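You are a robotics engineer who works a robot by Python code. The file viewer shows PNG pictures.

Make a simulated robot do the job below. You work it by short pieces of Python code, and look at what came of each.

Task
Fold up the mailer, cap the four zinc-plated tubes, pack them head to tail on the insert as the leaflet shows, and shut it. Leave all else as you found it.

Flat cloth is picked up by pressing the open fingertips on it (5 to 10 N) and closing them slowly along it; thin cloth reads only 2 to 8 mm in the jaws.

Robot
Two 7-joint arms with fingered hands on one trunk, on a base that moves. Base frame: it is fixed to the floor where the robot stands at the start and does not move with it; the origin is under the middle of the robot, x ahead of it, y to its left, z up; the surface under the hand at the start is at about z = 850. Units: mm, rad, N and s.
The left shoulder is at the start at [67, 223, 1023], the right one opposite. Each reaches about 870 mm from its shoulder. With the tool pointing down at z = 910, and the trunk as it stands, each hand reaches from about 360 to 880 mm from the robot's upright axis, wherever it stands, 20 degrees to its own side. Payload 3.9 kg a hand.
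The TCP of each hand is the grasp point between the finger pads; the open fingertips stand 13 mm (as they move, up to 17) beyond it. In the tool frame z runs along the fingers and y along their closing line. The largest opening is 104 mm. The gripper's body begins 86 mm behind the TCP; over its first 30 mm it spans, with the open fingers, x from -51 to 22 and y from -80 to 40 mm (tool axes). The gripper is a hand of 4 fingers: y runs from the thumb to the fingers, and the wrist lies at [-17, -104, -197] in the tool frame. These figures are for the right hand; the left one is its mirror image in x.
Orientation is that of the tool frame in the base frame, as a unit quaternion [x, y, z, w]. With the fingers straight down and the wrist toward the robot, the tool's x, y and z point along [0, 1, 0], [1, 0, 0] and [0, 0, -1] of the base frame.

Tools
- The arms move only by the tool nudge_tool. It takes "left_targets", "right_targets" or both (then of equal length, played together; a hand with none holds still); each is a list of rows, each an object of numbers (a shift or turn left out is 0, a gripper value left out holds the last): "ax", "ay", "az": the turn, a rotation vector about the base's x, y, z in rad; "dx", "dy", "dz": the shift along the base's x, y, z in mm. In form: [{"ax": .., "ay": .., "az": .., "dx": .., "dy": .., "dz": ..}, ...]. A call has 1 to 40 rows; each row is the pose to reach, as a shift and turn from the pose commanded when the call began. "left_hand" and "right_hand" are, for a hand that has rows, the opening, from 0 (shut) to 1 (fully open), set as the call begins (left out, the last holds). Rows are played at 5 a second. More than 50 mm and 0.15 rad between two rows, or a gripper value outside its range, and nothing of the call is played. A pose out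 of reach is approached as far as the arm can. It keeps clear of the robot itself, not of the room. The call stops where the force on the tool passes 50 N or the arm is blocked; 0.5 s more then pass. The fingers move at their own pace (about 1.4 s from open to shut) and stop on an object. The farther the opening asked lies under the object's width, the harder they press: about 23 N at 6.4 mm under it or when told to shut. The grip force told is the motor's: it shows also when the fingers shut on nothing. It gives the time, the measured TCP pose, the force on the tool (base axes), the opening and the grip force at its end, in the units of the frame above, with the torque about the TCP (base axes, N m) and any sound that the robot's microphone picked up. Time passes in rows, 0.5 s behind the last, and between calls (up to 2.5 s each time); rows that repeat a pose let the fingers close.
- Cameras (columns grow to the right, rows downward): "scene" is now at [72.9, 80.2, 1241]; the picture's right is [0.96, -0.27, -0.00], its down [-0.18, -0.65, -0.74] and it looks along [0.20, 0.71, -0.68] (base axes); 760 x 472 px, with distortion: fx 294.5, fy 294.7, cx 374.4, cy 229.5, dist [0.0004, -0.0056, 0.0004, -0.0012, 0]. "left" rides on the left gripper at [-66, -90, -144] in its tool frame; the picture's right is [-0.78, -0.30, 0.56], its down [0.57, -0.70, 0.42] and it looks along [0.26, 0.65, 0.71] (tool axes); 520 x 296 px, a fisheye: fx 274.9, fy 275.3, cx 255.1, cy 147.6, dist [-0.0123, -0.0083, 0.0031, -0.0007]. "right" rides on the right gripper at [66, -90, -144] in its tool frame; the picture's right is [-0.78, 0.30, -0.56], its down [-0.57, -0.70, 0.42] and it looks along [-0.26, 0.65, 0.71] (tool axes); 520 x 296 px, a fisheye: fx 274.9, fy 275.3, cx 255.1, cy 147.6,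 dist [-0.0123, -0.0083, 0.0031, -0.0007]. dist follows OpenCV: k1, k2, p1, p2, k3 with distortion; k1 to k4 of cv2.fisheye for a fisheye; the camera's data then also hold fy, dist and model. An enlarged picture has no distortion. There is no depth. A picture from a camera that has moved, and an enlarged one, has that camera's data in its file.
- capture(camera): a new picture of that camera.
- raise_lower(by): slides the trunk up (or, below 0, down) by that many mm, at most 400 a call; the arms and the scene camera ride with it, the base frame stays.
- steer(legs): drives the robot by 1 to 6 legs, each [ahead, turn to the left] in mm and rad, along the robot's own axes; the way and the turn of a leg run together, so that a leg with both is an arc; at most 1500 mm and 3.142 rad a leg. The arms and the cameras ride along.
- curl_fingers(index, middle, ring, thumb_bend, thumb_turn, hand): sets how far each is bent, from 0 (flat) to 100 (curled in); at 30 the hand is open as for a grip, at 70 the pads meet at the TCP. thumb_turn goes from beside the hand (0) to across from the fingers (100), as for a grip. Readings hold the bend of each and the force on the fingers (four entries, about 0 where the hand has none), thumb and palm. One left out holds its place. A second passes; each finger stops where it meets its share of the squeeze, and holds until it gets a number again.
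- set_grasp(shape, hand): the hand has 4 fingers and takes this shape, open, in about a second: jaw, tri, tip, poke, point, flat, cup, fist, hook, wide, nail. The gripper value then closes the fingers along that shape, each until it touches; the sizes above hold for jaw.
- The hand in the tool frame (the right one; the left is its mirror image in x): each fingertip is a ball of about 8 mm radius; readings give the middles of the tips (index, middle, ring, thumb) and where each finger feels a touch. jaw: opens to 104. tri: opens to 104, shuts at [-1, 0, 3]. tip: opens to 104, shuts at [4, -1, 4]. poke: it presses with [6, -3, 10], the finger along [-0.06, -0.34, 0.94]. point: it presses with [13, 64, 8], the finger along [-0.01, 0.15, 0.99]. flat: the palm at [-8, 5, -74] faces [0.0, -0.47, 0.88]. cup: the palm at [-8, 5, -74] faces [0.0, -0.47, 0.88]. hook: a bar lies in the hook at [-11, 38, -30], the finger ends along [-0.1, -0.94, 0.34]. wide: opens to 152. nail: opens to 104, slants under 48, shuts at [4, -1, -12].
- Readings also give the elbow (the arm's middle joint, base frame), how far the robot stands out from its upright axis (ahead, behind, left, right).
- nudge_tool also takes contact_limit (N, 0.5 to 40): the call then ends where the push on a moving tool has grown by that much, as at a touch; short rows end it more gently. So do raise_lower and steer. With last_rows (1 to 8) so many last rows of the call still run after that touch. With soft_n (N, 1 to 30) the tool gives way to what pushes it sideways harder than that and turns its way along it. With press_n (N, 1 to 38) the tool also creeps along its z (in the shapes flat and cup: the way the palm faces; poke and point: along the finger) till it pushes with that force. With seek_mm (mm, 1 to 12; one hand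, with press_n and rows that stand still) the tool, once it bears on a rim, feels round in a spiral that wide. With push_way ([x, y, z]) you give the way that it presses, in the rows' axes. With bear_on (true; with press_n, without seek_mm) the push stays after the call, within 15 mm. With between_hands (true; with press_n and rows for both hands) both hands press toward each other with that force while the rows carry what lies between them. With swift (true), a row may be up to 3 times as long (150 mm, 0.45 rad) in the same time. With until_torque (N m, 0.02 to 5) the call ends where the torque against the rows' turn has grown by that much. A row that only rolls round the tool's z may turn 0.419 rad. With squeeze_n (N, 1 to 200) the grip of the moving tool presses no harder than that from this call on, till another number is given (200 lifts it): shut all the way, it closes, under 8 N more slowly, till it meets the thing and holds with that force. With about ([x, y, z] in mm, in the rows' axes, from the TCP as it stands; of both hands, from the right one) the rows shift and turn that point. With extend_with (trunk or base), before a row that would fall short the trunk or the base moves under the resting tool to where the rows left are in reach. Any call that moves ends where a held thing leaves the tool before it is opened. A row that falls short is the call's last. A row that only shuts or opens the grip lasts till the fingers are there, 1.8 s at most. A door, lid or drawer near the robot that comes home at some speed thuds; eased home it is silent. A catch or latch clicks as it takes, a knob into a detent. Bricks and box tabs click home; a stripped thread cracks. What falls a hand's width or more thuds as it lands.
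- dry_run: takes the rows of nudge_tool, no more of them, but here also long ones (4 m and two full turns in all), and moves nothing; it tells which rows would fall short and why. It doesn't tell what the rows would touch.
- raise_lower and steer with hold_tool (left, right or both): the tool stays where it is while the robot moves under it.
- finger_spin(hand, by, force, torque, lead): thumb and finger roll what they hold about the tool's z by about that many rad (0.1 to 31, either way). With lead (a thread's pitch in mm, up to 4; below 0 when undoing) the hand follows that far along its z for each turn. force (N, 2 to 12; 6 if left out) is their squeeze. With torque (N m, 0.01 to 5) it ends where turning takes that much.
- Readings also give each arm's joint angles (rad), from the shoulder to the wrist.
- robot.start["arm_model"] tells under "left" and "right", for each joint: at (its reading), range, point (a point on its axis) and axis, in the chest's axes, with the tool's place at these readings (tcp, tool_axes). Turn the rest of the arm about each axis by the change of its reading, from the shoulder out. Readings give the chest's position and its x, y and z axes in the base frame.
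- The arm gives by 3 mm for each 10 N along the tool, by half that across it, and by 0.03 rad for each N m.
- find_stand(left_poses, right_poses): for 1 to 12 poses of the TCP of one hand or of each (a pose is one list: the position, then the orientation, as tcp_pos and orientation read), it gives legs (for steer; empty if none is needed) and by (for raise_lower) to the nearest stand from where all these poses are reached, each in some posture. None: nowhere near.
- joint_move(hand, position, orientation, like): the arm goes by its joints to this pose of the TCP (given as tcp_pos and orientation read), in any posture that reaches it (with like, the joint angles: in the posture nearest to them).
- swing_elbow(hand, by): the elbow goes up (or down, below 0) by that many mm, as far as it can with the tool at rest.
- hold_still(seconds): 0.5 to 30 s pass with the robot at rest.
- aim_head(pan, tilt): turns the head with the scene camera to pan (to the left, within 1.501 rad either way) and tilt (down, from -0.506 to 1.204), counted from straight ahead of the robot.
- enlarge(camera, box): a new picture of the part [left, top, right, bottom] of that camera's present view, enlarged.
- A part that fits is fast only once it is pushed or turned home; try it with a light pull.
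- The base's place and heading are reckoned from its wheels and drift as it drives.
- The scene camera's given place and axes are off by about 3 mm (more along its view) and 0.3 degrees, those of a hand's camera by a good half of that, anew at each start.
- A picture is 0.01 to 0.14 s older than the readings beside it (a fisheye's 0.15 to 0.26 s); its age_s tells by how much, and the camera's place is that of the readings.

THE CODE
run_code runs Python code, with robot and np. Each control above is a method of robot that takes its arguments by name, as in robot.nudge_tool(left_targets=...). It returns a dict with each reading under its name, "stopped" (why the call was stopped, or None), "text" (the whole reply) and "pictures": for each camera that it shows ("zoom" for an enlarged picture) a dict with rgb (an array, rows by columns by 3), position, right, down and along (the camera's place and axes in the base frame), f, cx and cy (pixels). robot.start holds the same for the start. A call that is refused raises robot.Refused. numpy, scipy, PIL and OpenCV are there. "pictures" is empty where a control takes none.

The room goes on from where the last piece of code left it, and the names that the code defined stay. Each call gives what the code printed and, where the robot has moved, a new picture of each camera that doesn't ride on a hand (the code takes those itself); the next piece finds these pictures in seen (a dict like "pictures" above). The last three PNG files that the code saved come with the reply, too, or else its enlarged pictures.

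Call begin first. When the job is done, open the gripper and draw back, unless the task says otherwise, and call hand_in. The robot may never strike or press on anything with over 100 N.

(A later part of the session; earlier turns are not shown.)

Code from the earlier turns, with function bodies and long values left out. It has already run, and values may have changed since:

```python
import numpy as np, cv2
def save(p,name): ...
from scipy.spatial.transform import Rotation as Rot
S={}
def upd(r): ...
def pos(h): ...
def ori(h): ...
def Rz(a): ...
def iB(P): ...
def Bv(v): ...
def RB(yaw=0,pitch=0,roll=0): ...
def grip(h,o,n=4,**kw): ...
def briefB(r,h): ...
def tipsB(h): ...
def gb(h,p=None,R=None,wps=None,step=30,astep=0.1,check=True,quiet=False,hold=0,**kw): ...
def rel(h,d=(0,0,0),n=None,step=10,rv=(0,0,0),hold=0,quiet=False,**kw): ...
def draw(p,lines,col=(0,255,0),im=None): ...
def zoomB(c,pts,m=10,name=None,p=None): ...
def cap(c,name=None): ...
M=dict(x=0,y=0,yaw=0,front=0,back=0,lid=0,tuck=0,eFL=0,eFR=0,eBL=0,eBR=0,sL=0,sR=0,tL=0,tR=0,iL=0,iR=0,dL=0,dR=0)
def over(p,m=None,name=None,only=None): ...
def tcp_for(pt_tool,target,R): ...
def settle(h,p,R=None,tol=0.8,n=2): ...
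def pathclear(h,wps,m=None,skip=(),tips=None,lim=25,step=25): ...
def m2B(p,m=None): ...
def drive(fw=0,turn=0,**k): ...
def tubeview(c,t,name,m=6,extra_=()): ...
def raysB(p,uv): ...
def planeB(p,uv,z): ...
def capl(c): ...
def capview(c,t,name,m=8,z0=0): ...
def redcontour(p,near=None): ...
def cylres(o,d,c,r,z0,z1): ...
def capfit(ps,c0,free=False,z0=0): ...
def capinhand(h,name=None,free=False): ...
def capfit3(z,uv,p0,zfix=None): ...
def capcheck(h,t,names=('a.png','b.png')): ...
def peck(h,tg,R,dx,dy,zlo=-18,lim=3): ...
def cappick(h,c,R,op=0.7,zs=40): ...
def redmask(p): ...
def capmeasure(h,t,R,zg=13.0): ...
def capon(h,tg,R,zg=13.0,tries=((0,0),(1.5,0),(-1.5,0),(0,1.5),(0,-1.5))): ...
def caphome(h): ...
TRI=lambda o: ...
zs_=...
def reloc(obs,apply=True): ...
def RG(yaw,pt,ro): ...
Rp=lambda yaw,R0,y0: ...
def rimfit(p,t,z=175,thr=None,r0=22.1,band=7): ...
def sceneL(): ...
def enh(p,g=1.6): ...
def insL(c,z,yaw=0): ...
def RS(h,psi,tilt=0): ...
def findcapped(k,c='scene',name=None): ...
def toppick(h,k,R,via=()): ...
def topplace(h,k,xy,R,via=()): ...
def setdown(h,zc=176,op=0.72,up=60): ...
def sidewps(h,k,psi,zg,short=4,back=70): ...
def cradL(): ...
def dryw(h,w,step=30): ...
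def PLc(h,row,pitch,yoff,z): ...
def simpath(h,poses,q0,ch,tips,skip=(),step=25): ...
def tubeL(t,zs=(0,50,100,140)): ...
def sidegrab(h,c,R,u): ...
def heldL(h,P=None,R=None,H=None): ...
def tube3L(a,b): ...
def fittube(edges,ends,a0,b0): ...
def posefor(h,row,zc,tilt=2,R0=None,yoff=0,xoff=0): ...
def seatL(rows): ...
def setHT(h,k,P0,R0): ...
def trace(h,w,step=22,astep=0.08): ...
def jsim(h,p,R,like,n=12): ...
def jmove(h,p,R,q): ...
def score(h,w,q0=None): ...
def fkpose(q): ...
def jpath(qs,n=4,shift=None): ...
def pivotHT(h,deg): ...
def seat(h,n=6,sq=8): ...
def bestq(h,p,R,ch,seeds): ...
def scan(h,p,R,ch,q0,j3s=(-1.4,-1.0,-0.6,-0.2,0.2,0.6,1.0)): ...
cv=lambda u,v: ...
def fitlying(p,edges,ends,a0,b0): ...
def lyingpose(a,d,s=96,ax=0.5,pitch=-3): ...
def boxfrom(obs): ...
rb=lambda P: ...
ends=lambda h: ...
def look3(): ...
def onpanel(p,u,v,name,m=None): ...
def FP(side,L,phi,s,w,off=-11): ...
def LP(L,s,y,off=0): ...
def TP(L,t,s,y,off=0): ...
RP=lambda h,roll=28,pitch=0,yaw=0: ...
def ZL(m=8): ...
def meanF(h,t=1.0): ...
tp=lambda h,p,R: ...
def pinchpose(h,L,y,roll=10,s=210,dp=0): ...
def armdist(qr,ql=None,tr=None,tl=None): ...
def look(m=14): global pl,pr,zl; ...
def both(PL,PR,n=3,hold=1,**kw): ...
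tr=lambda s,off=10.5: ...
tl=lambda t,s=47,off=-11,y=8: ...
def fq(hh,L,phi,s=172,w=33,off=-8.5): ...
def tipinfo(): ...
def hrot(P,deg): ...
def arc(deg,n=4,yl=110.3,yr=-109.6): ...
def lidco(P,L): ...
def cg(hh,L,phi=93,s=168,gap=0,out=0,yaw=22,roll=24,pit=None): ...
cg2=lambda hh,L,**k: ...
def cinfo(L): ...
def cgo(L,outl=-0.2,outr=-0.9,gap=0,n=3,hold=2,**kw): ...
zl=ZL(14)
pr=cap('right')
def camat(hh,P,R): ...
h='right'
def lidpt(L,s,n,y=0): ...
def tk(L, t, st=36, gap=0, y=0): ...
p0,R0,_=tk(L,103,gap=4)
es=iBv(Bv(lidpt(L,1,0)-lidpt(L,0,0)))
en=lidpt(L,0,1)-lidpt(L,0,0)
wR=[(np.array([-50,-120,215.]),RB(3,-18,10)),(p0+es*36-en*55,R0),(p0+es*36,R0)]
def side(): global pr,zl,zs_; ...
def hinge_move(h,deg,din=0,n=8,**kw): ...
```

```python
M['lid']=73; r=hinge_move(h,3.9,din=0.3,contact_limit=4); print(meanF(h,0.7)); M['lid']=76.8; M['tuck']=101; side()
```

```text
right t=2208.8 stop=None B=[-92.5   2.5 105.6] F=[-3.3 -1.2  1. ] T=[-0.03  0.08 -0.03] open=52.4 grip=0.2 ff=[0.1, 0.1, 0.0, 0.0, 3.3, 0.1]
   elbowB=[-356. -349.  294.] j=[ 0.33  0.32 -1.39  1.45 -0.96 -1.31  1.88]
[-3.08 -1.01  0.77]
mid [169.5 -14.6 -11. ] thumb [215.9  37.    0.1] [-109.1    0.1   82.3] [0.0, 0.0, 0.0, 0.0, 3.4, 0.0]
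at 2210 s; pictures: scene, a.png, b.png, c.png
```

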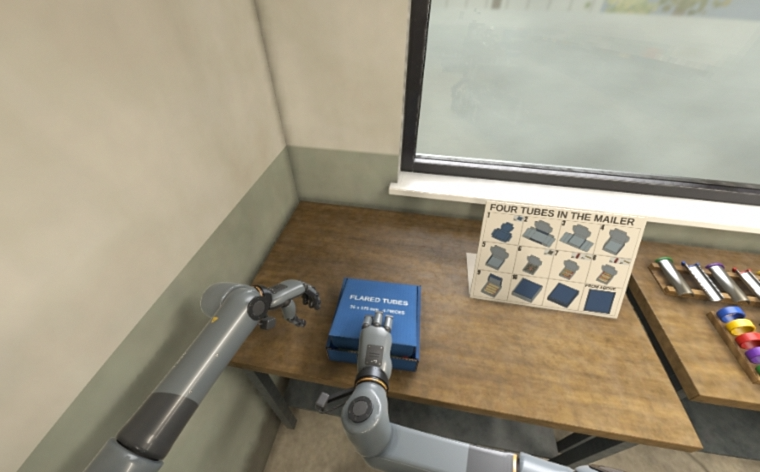

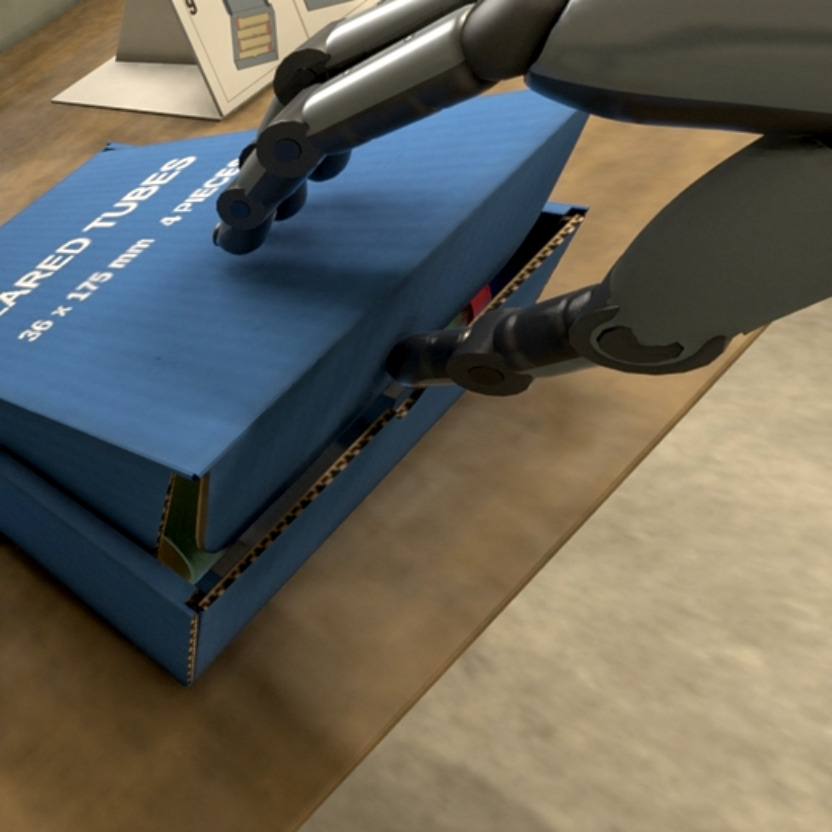

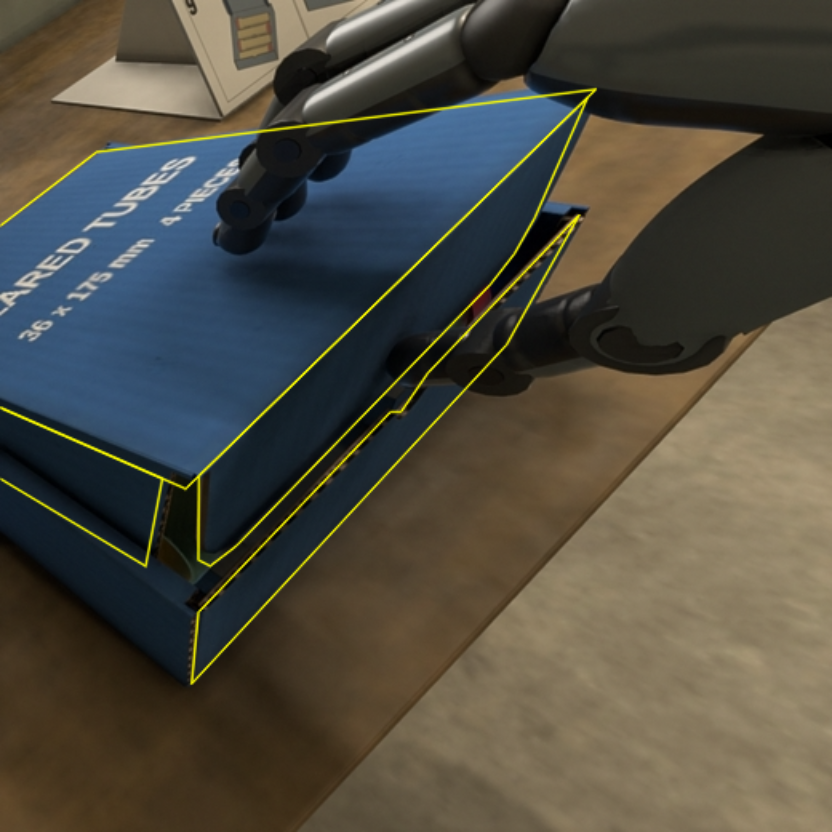

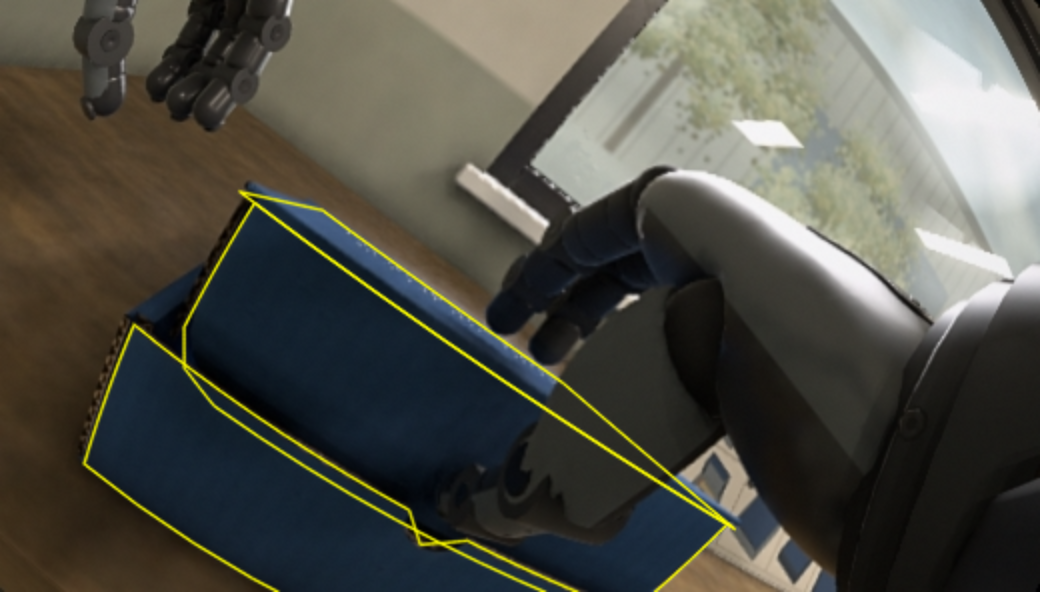

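```python
M['lid']=76; es=lidpt(76,1,0)-lidpt(76,0,0); en=lidpt(76,0,1)-lidpt(76,0,0)
r=rel(h,es*15+en*2.5,step=2.5,hold=2); print(meanF(h,0.7)); M['tuck']=96; side()
```

```text
right t=2211.4 stop=None B=[-105.8    0.3  106. ] F=[ 0.6 -0.5 -0.8] T=[-0.04  0.01 -0.05] open=51.3 grip=0.1 ff=[0.0, 0.0, 0.0, 0.1, 0.1, 0.0]
   elbowB=[-364. -355.  289.] j=[ 0.3   0.33 -1.4   1.48 -0.99 -1.33  1.88]
[-0.24 -0.13  0.28]
mid [182.9  -9.8 -12.6] thumb [228.   42.9  -2. ] [-122.1   -2.    82.5] [0.0, 0.1, 0.0, 0.0, 0.0, 0.0]
at 2212 s; pictures: scene, a.png, b.png, c.png
```

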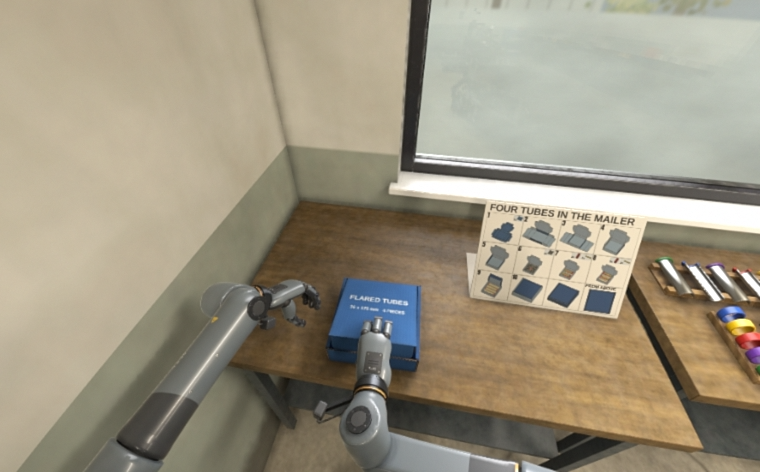

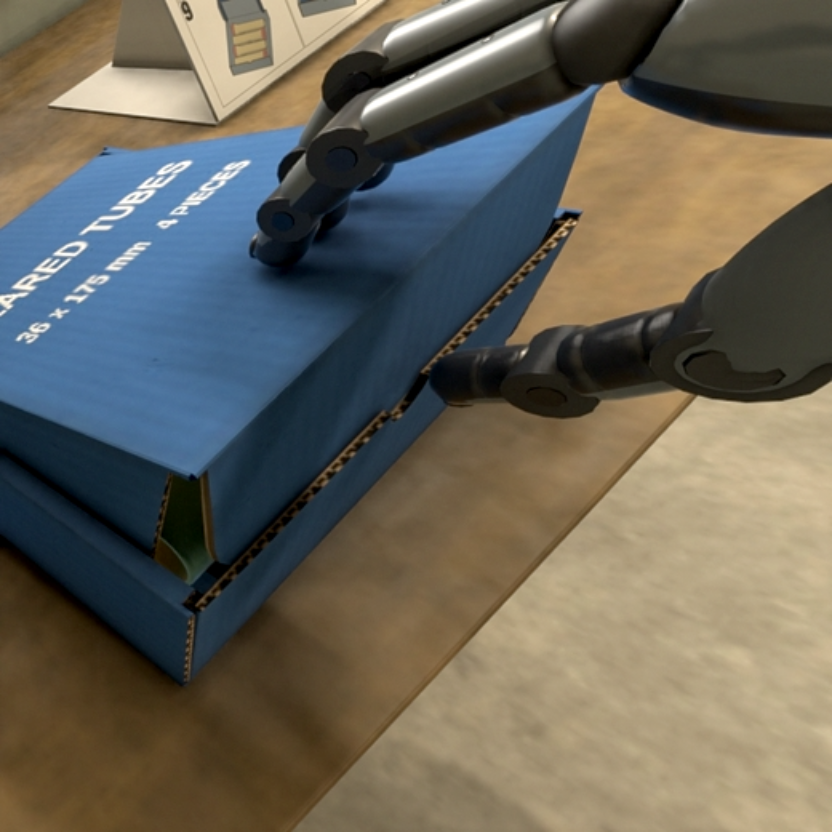

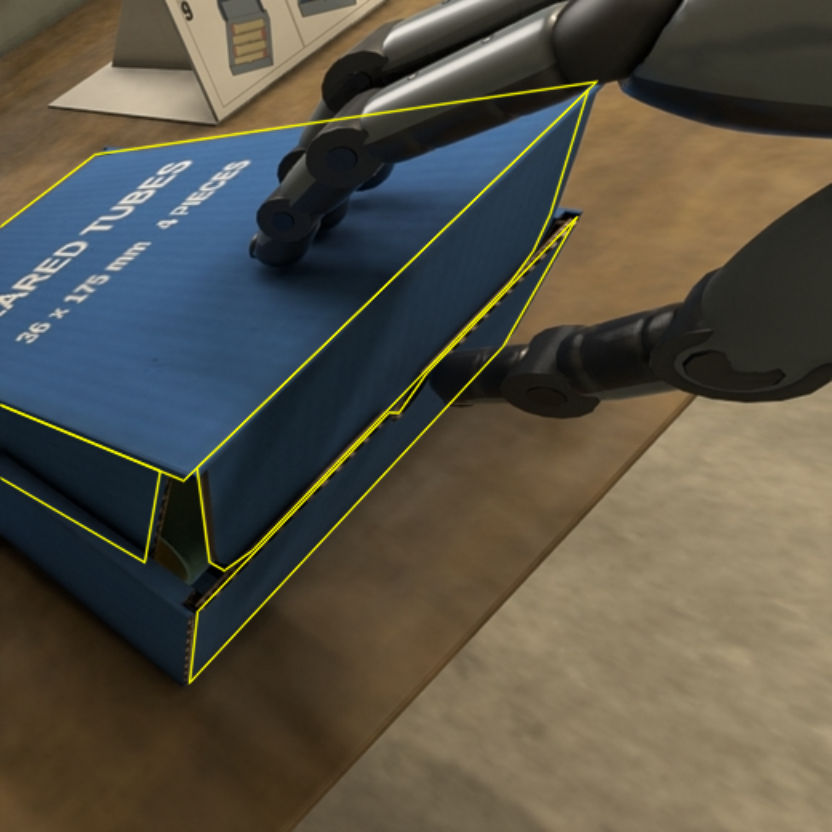

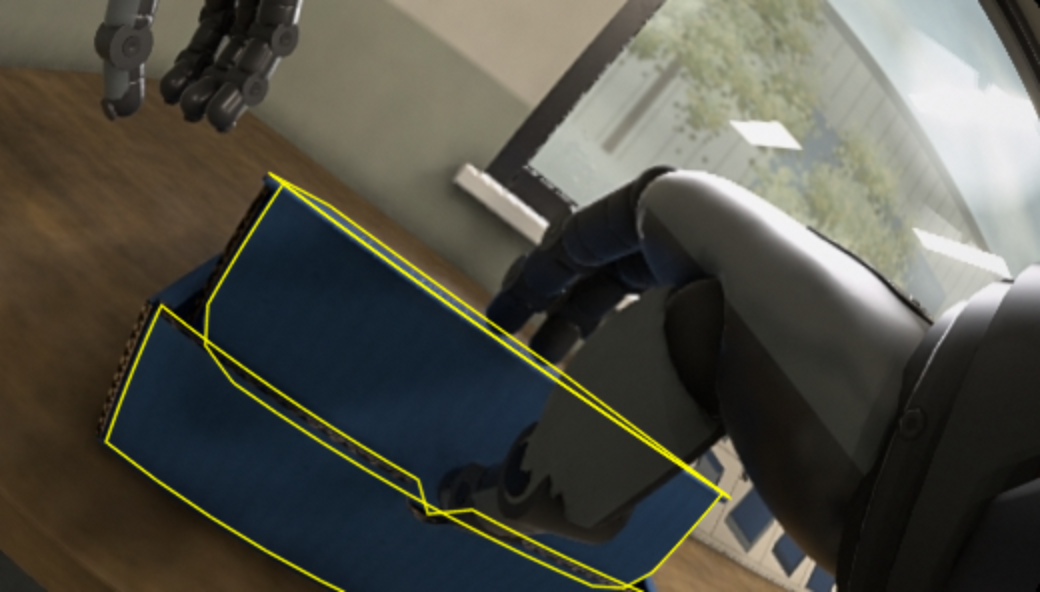

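```python
PMr=np.array(S[h+'_fingertips'][1]); Rp=RB(M['yaw'],-12,0)
pp=lambda L,n=-10:(tcp_for(PMr,lidpt(L,188,n,-2),Rp),Rp)
gb(h,*pp(76,-14),step=6,astep=0.06,hold=1,contact_limit=3)
r=gb(h,wps=[pp(79),pp(82),pp(85)],step=2.5,hold=2,contact_limit=8); print(meanF(h,0.7)); M['lid']=84.5; M['tuck']=92; side()
```

```text
right t=2214.1 stop=None B=[-114.9   11.6  126. ] F=[-0.5  0.  -0.5] T=[ 0.02  0.02 -0.02] open=51.4 grip=0.1 ff=[0.1, 0.1, 0.1, 0.0, 0.1, 0.0]
   elbowB=[-363. -341.  285.] j=[ 0.29  0.28 -1.23  1.72 -0.49 -1.39  1.45]
right t=2217.5 stop=None B=[-119.8    9.    92.4] F=[ 0.9 -0.1  2.3] T=[ 0.03 -0.08 -0.02] open=51.4 grip=0.1 ff=[0.0, 1.6, 0.0, 0.1, 0.0, 0.1]
   elbowB=[-368. -340.  289.] j=[ 0.28  0.29 -1.26  1.64 -0.52 -1.33  1.52]
[0.21 0.65 1.22]
mid [186.3  -8.2  -3.2] thumb [252.8  11.4   7.6] [-143.2    7.6   81.8] [0.0, 1.2, 0.0, 0.1, 0.1, 0.0]
at 2218 s; pictures: scene, a.png, b.png, c.png
```

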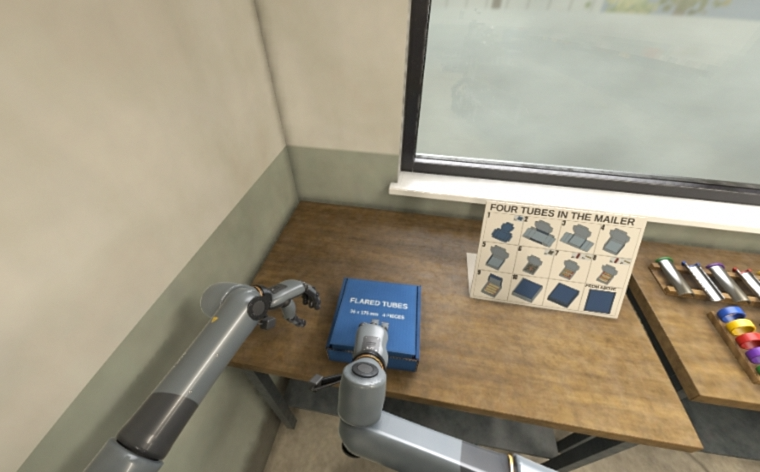

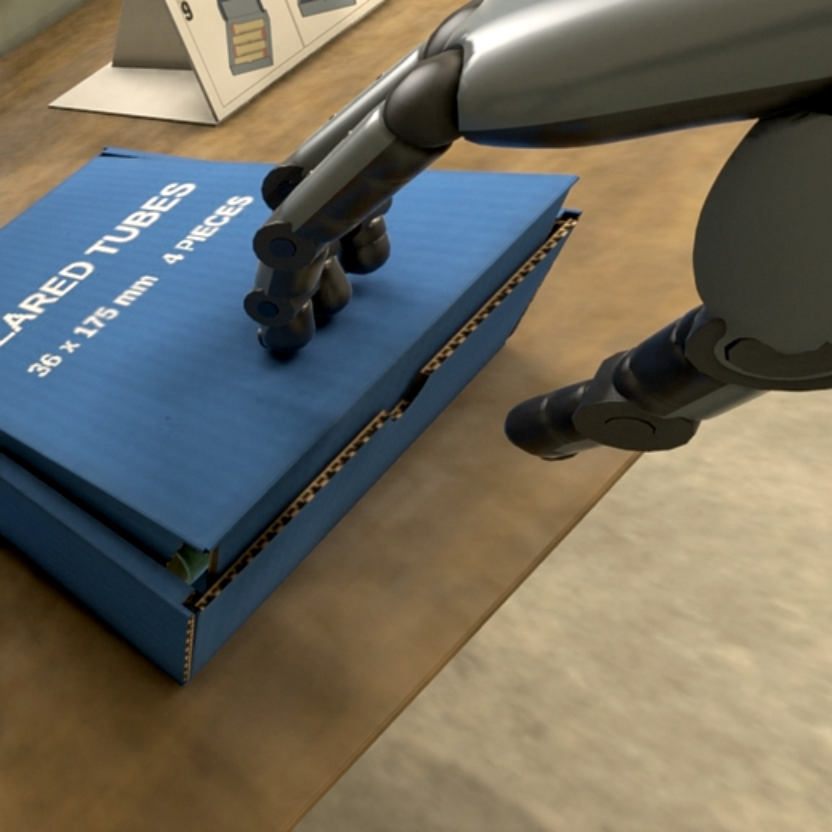

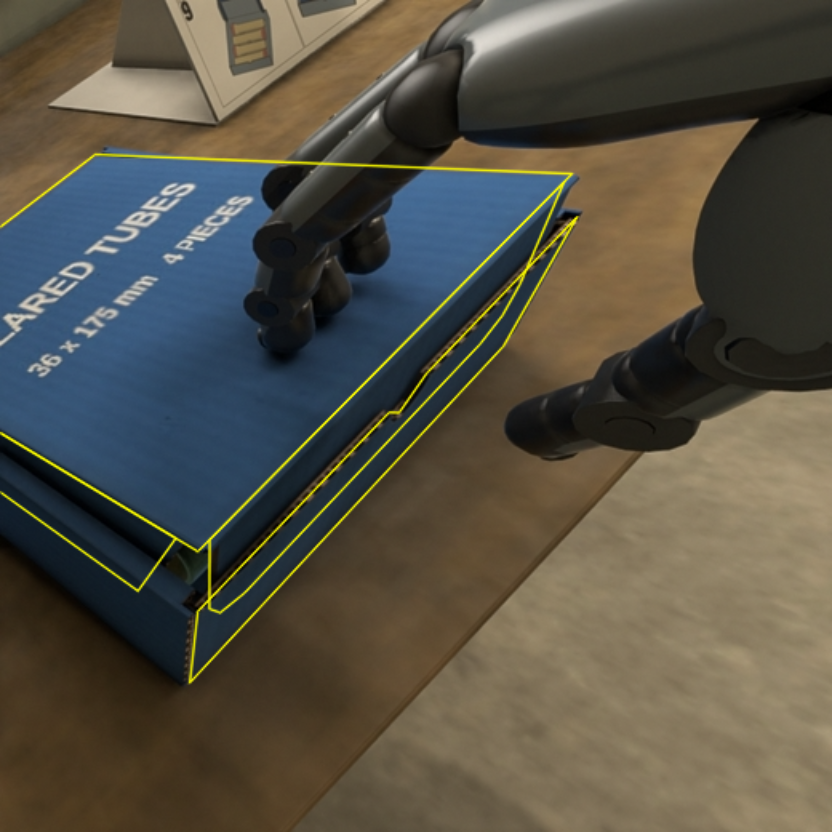

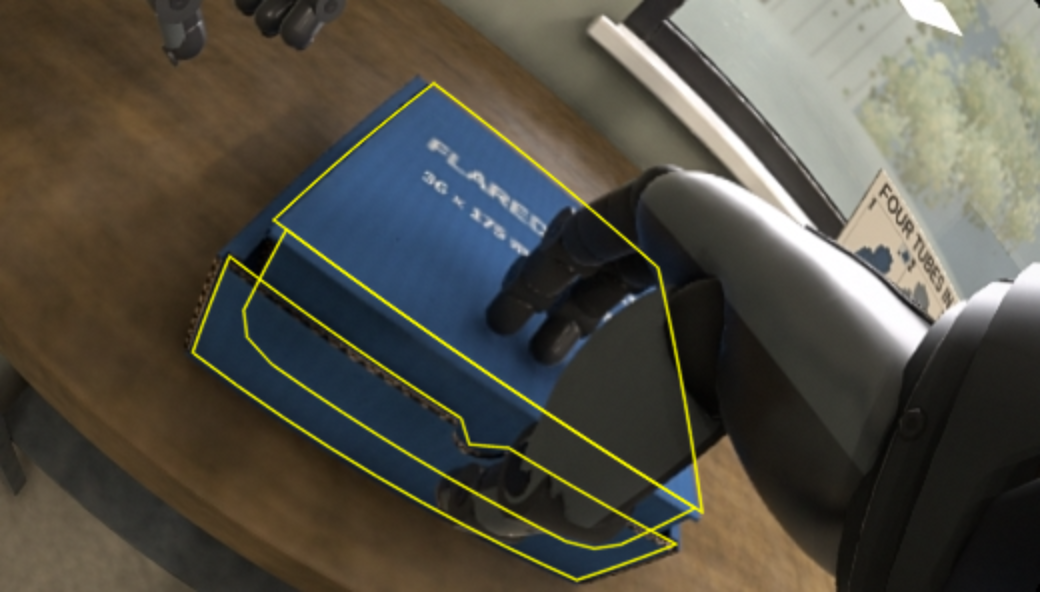

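```python
r=gb(h,wps=[pp(87.5),pp(90.2)],step=1.8,hold=2,contact_limit=6); print(meanF(h,0.7),r.get('heard')); M['lid']=90; M['tuck']=90; side(); print(rb(tipsB(h)[1]))
```

```text
right t=2221.0 stop=None B=[-125.    10.4   77.2] F=[ 0.1 -1.3  1.2] T=[0.   0.02 0.02] open=52.0 grip=0.1 ff=[0.0, 0.2, 0.1, 0.0, 0.0, 0.1]
   elbowB=[-368. -343.  286.] j=[ 0.27  0.28 -1.28  1.6  -0.53 -1.29  1.55]
[-0.06  0.13  0.2 ] None
mid [190.1 -12.4  -0.1] thumb [257.7   2.    9.1] [-148.2    9.1   67. ] [0.0, 0.0, 0.0, 0.1, 0.0, 0.0]
[-80.6  -0.1  81.4]
at 2222 s; pictures: scene, a.png, b.png, c.png
```

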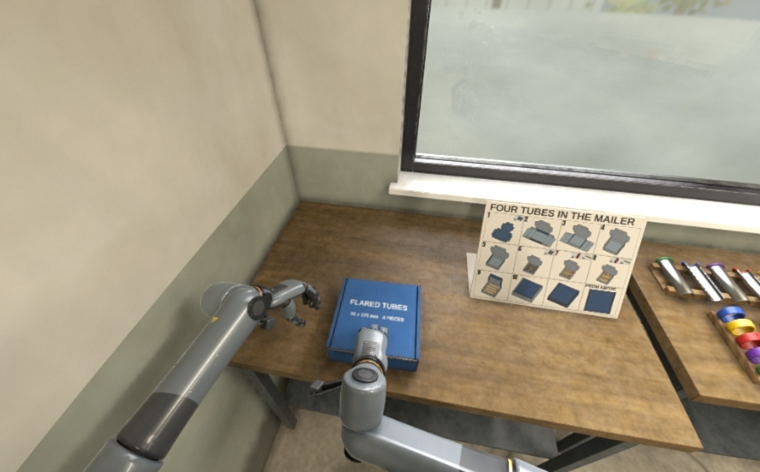

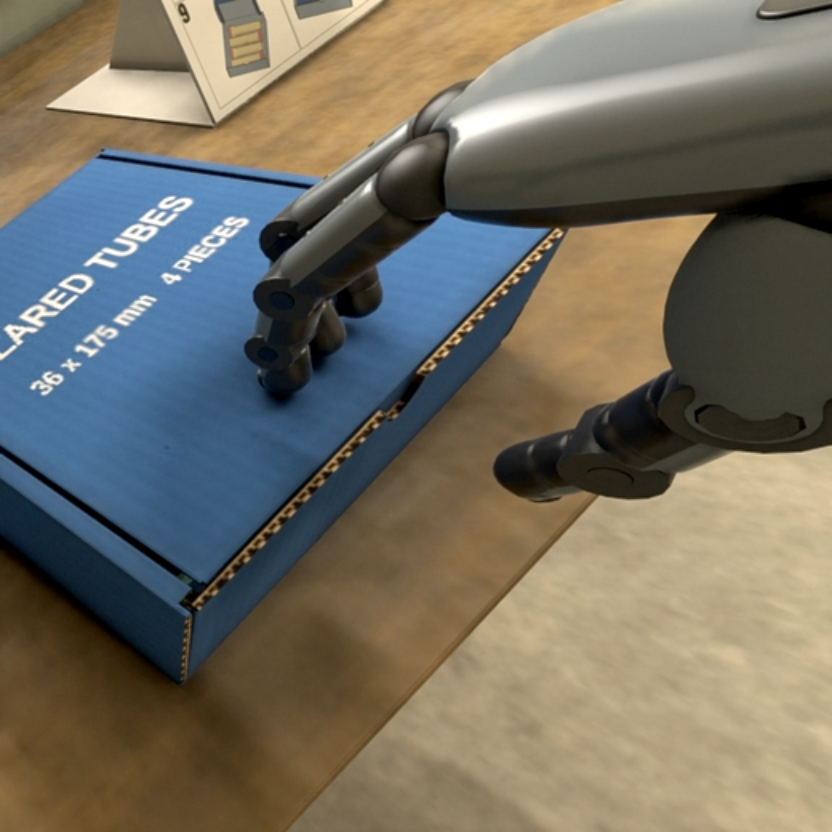

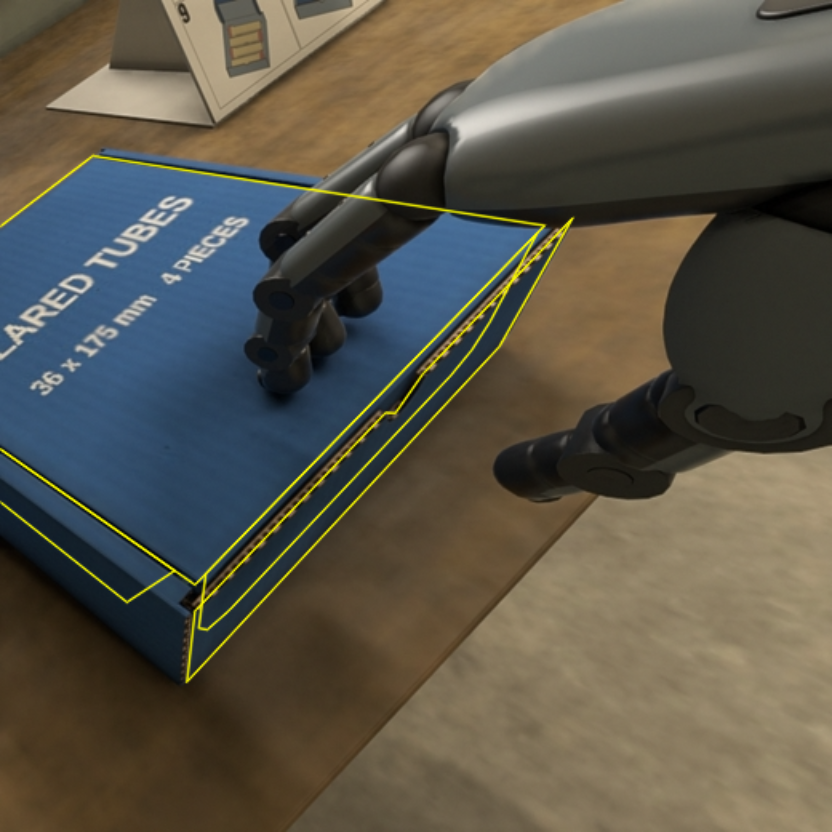

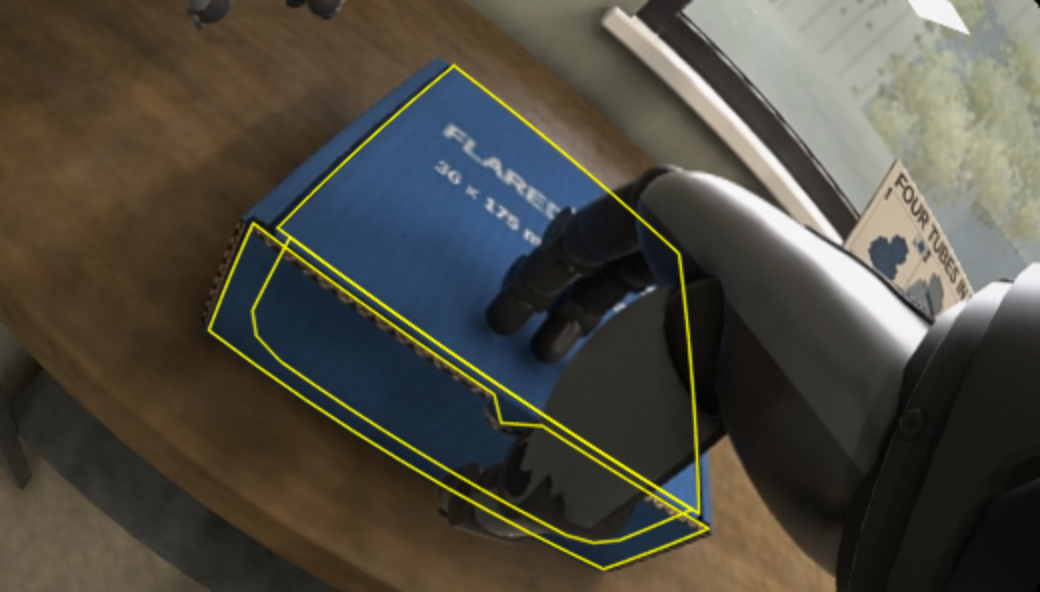

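```python
for i in range(4):
    r=rel(h,(0,0,-1.3),n=2,hold=2,quiet=True); F=meanF(h,0.5); print(rb(tipsB(h)[1]),F,S[h+'_finger forces'][:3],r.get('heard'))
    if F[2]>3.5: break
side()
```

```text
[-80.3   0.5  78.2] [-0.75  0.05  1.87] [0.0, 1.5, 0.0] None
[-81.5   0.1  77.3] [-0.28  0.23  1.67] [0.0, 1.7, 0.0] None
[-82.4  -1.7  75.6] [0.05 0.01 0.22] [0.0, 0.5, 0.1] None
[-81.7   0.6  75.5] [-0.17 -0.3   1.82] [0.0, 1.6, 0.1] None
mid [191.2  -6.5   0.6] thumb [258.7   7.2  10.3] [-149.2   10.3   61.8] [0.0, 1.6, 0.1, 0.0, 0.0, 0.0]
at 2228 s; pictures: scene, a.png, b.png, c.png
```

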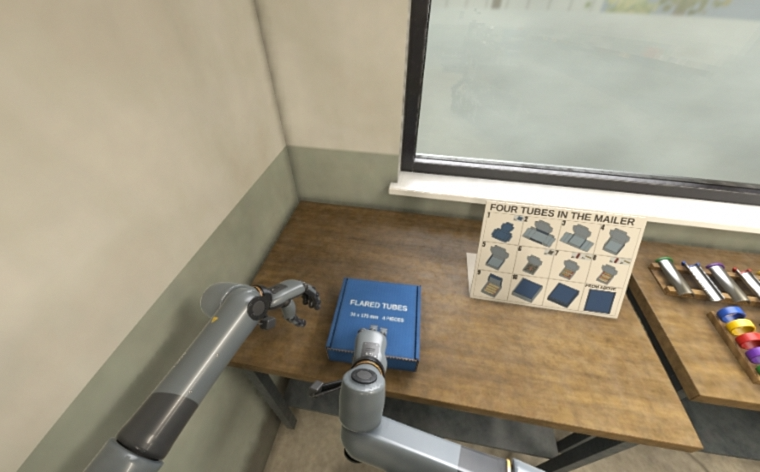

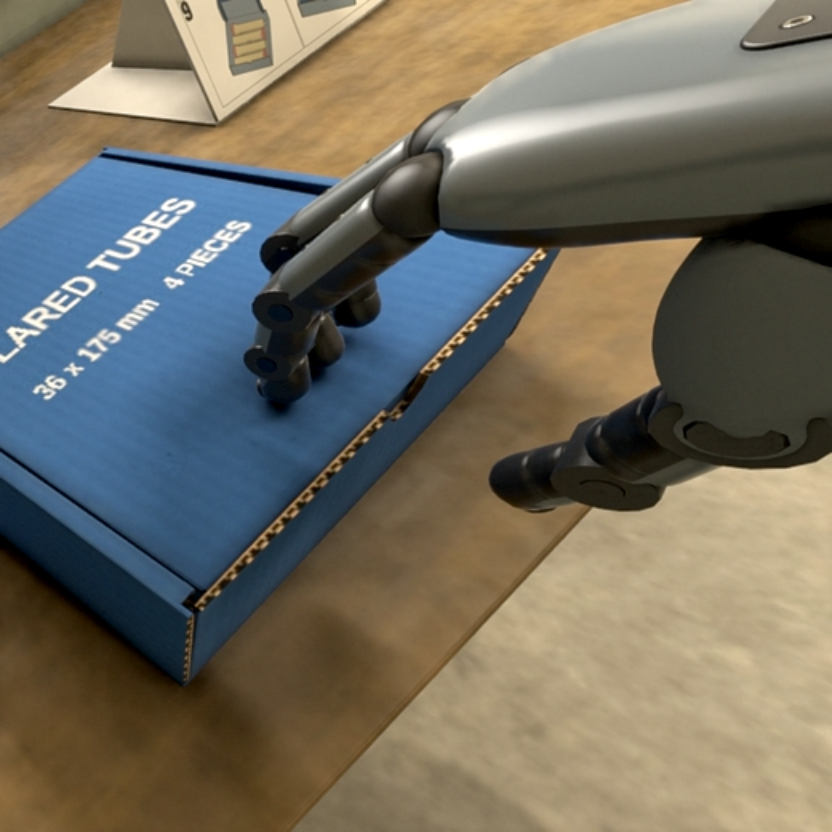

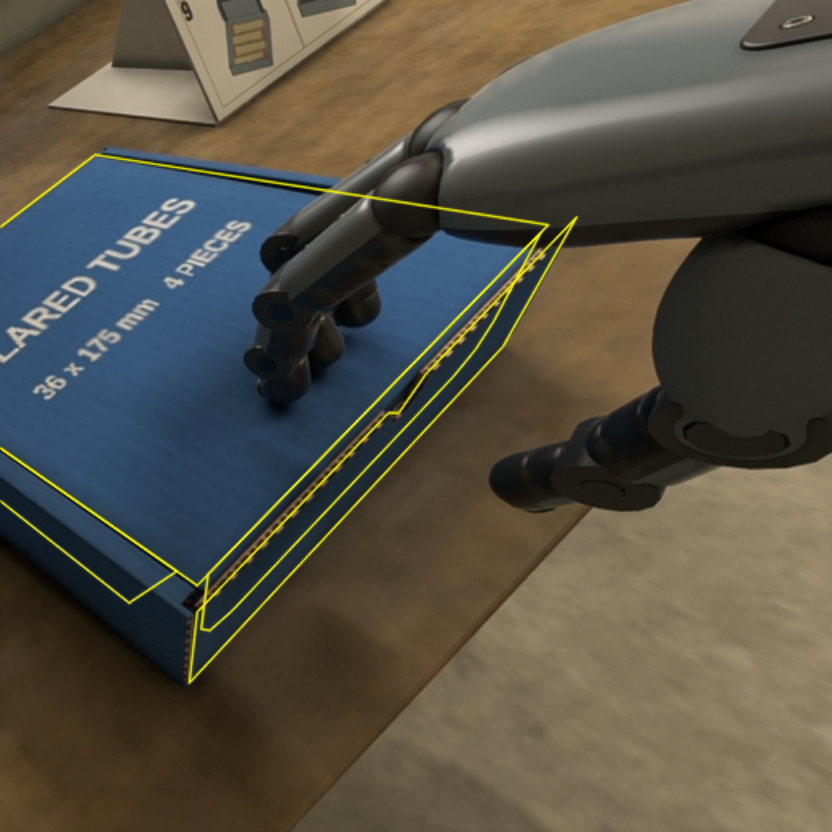

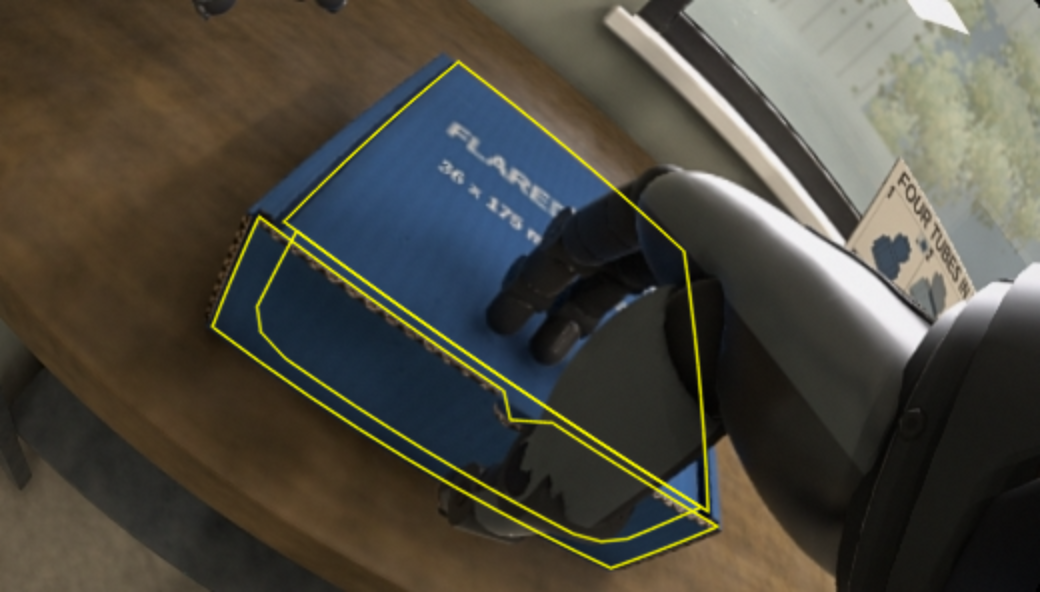

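```python
rel(h,(0,0,30),step=5,quiet=True); rel(h,(0,0,50),step=15,quiet=True)
w=[(np.array([-50,-230,210.]),RB(5,-8,15))]; pathclear(h,w,M,lim=60); gb(h,wps=w,step=22,hold=1)
pts=[m2B((x,y,z_)) for x in(-120,120) for y in (-120,120) for z_ in (0,75)]
def corner(): return zoomB('left',[m2B((x,y,z_)) for x in(-120,-50) for y in (40,120) for z_ in (30,85)],3)
c1=corner(); z1=zoomB('scene',pts,6)
upd(robot.hold_still(seconds=20))
c2=corner(); z2=zoomB('scene',pts,6)
save(np.hstack([enh(c1),enh(c2)]),'a.png'); save(enh(z2),'b.png')
zr=zoomB('right',pts,3); save(cv2.resize(enh(zr),None,fx=1.7,fy=1.7),'c.png')
```

```text
path right margin 0.26 err 0.0 q [-0.   1.1 -0.6  2.2  0.2 -0.8  1.3] []
right t=2233.3 stop=None B=[ -49.4 -231.3  209.3] F=[-0.1  0.1 -0.4] T=[ 0.02 -0.01  0.01] open=51.6 grip=0.0 ff=[0.1, 0.0, 0.0, 0.1, 0.0, 0.1]
   elbowB=[-422. -551.  412.] j=[-0.03  1.1  -0.63  2.24  0.16 -0.83  1.3 ]
at 2253 s; pictures: scene, a.png, b.png, c.png
```

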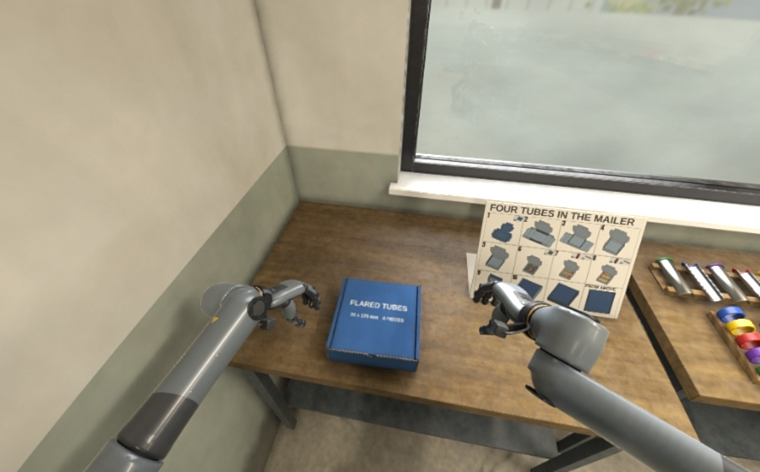

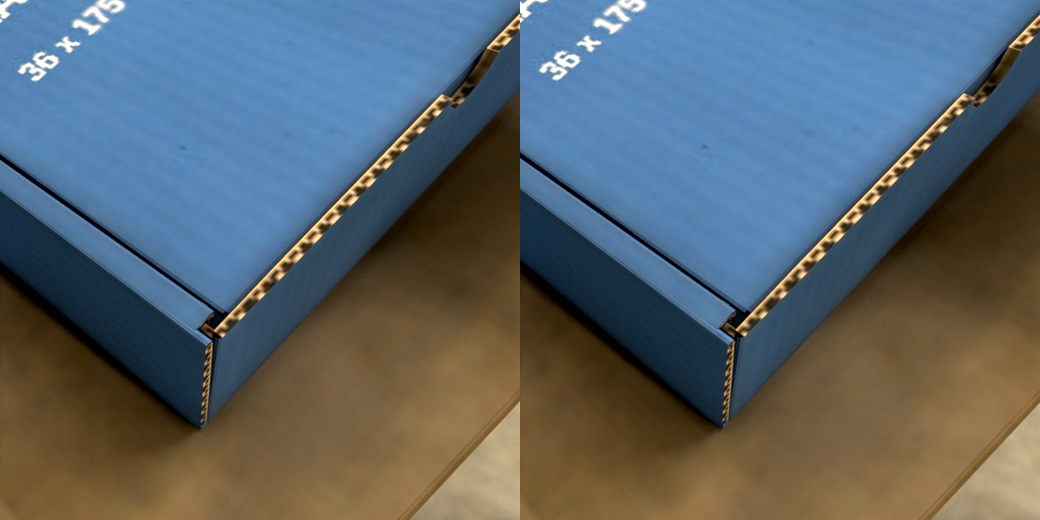

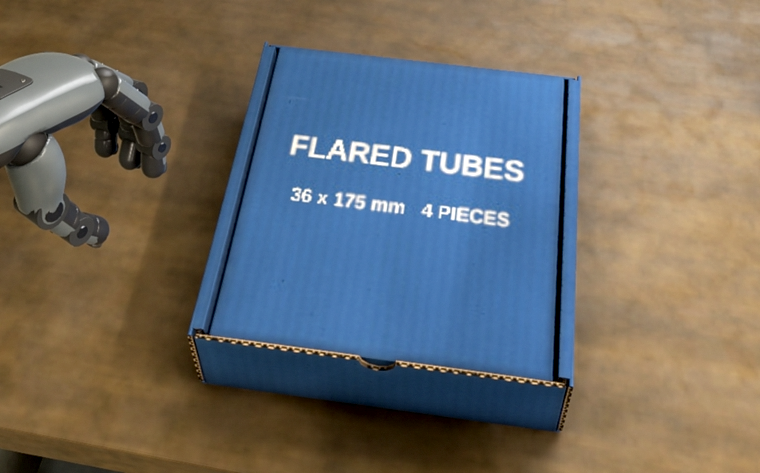

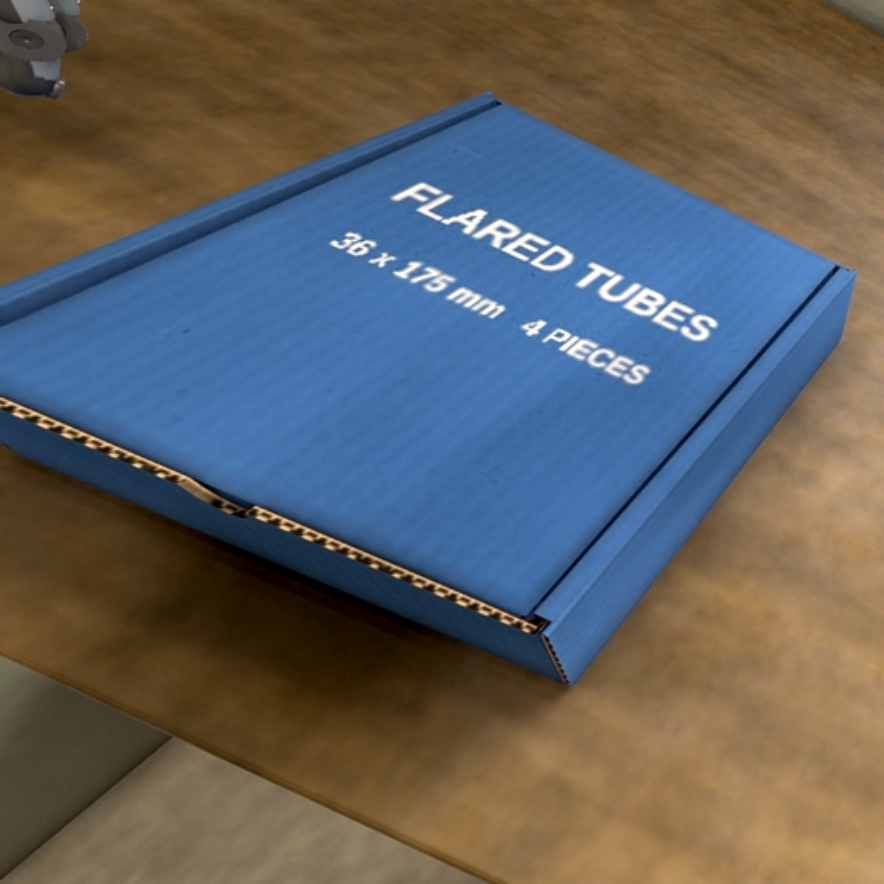

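```python
w=[(np.array([-55,200,180.]),RP('left',12,-5)),(np.array([-40,205,260.]),RP('left',5,-5))]; pathclear('left',w,M,lim=120); gb('left',wps=w,step=18,hold=1)
r=upd(robot.swing_elbow(hand='right',by=-80)); gb('right',np.array([-20,-290,280.]),RB(3,-5,5),step=20,hold=1)
for hh in('left','right'): grip(hh,1.0,n=6,squeeze_n=200)
drive(-130,0); print(iB(pos('left')).round(),iB(pos('right')).round(),S['left_opening'],S['right_opening'],iB(S['left_elbow']).round())
upd(robot.aim_head(pan=-0.2,tilt=0.7))
p=cap('scene'); save(cv2.resize(draw(p,sceneL()[:1]),None,fx=2,fy=2,interpolation=cv2.INTER_CUBIC),'a.png')
z2=zoomB('scene',pts,8); save(enh(z2),'b.png')
save(cv2.resize(robot.start['pictures']['scene']['rgb'],None,fx=1.5,fy=1.5,interpolation=cv2.INTER_CUBIC),'c.png')
```

```text
path left margin 0.39 err 0.0 q [ 0.1  0.5 -0.2  2.1  0.4 -1.3  0.4] [(66, 'sL', 'index_t'), (66, 'tL', 'index_t'), (70, 'iL', 'index_t'), (73, 'dL', 'index_t'), (73, 'lid', 'index_t'), (74, 'eFL', 'index_t')]
left t=2255.6 stop=None B=[-38.6 204.9 258.3] F=[ 0.1 -0.5 -0.1] T=[ 0.03  0.01 -0.01] open=33.9 grip=0.0 ff=[0.0, 0.0, 0.0, 0.1, 0.1, 0.1]
   elbowB=[-478.  267.  305.] j=[ 0.08  0.47 -0.18  2.12  0.38 -1.33  0.35]
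right t=2258.2 stop=None B=[ -20.8 -291.6  279.1] F=[-1.2 -0.4 -0.1] T=[0.   0.   0.01] open=51.6 grip=0.0 ff=[0.0, 0.0, 0.1, 0.1, 0.0, 0.1]
   elbowB=[-419. -522.  377.] j=[-0.02  0.91 -0.28  2.3   0.42 -1.24  0.86]
drive -130 0 None [-685.7 -104.6    5.9]
[-161.  187.  258.] [-147. -310.  281.] 101.3 103.2 [-599.  252.  301.]
at 2266 s; pictures: scene, a.png, b.png, c.png
```

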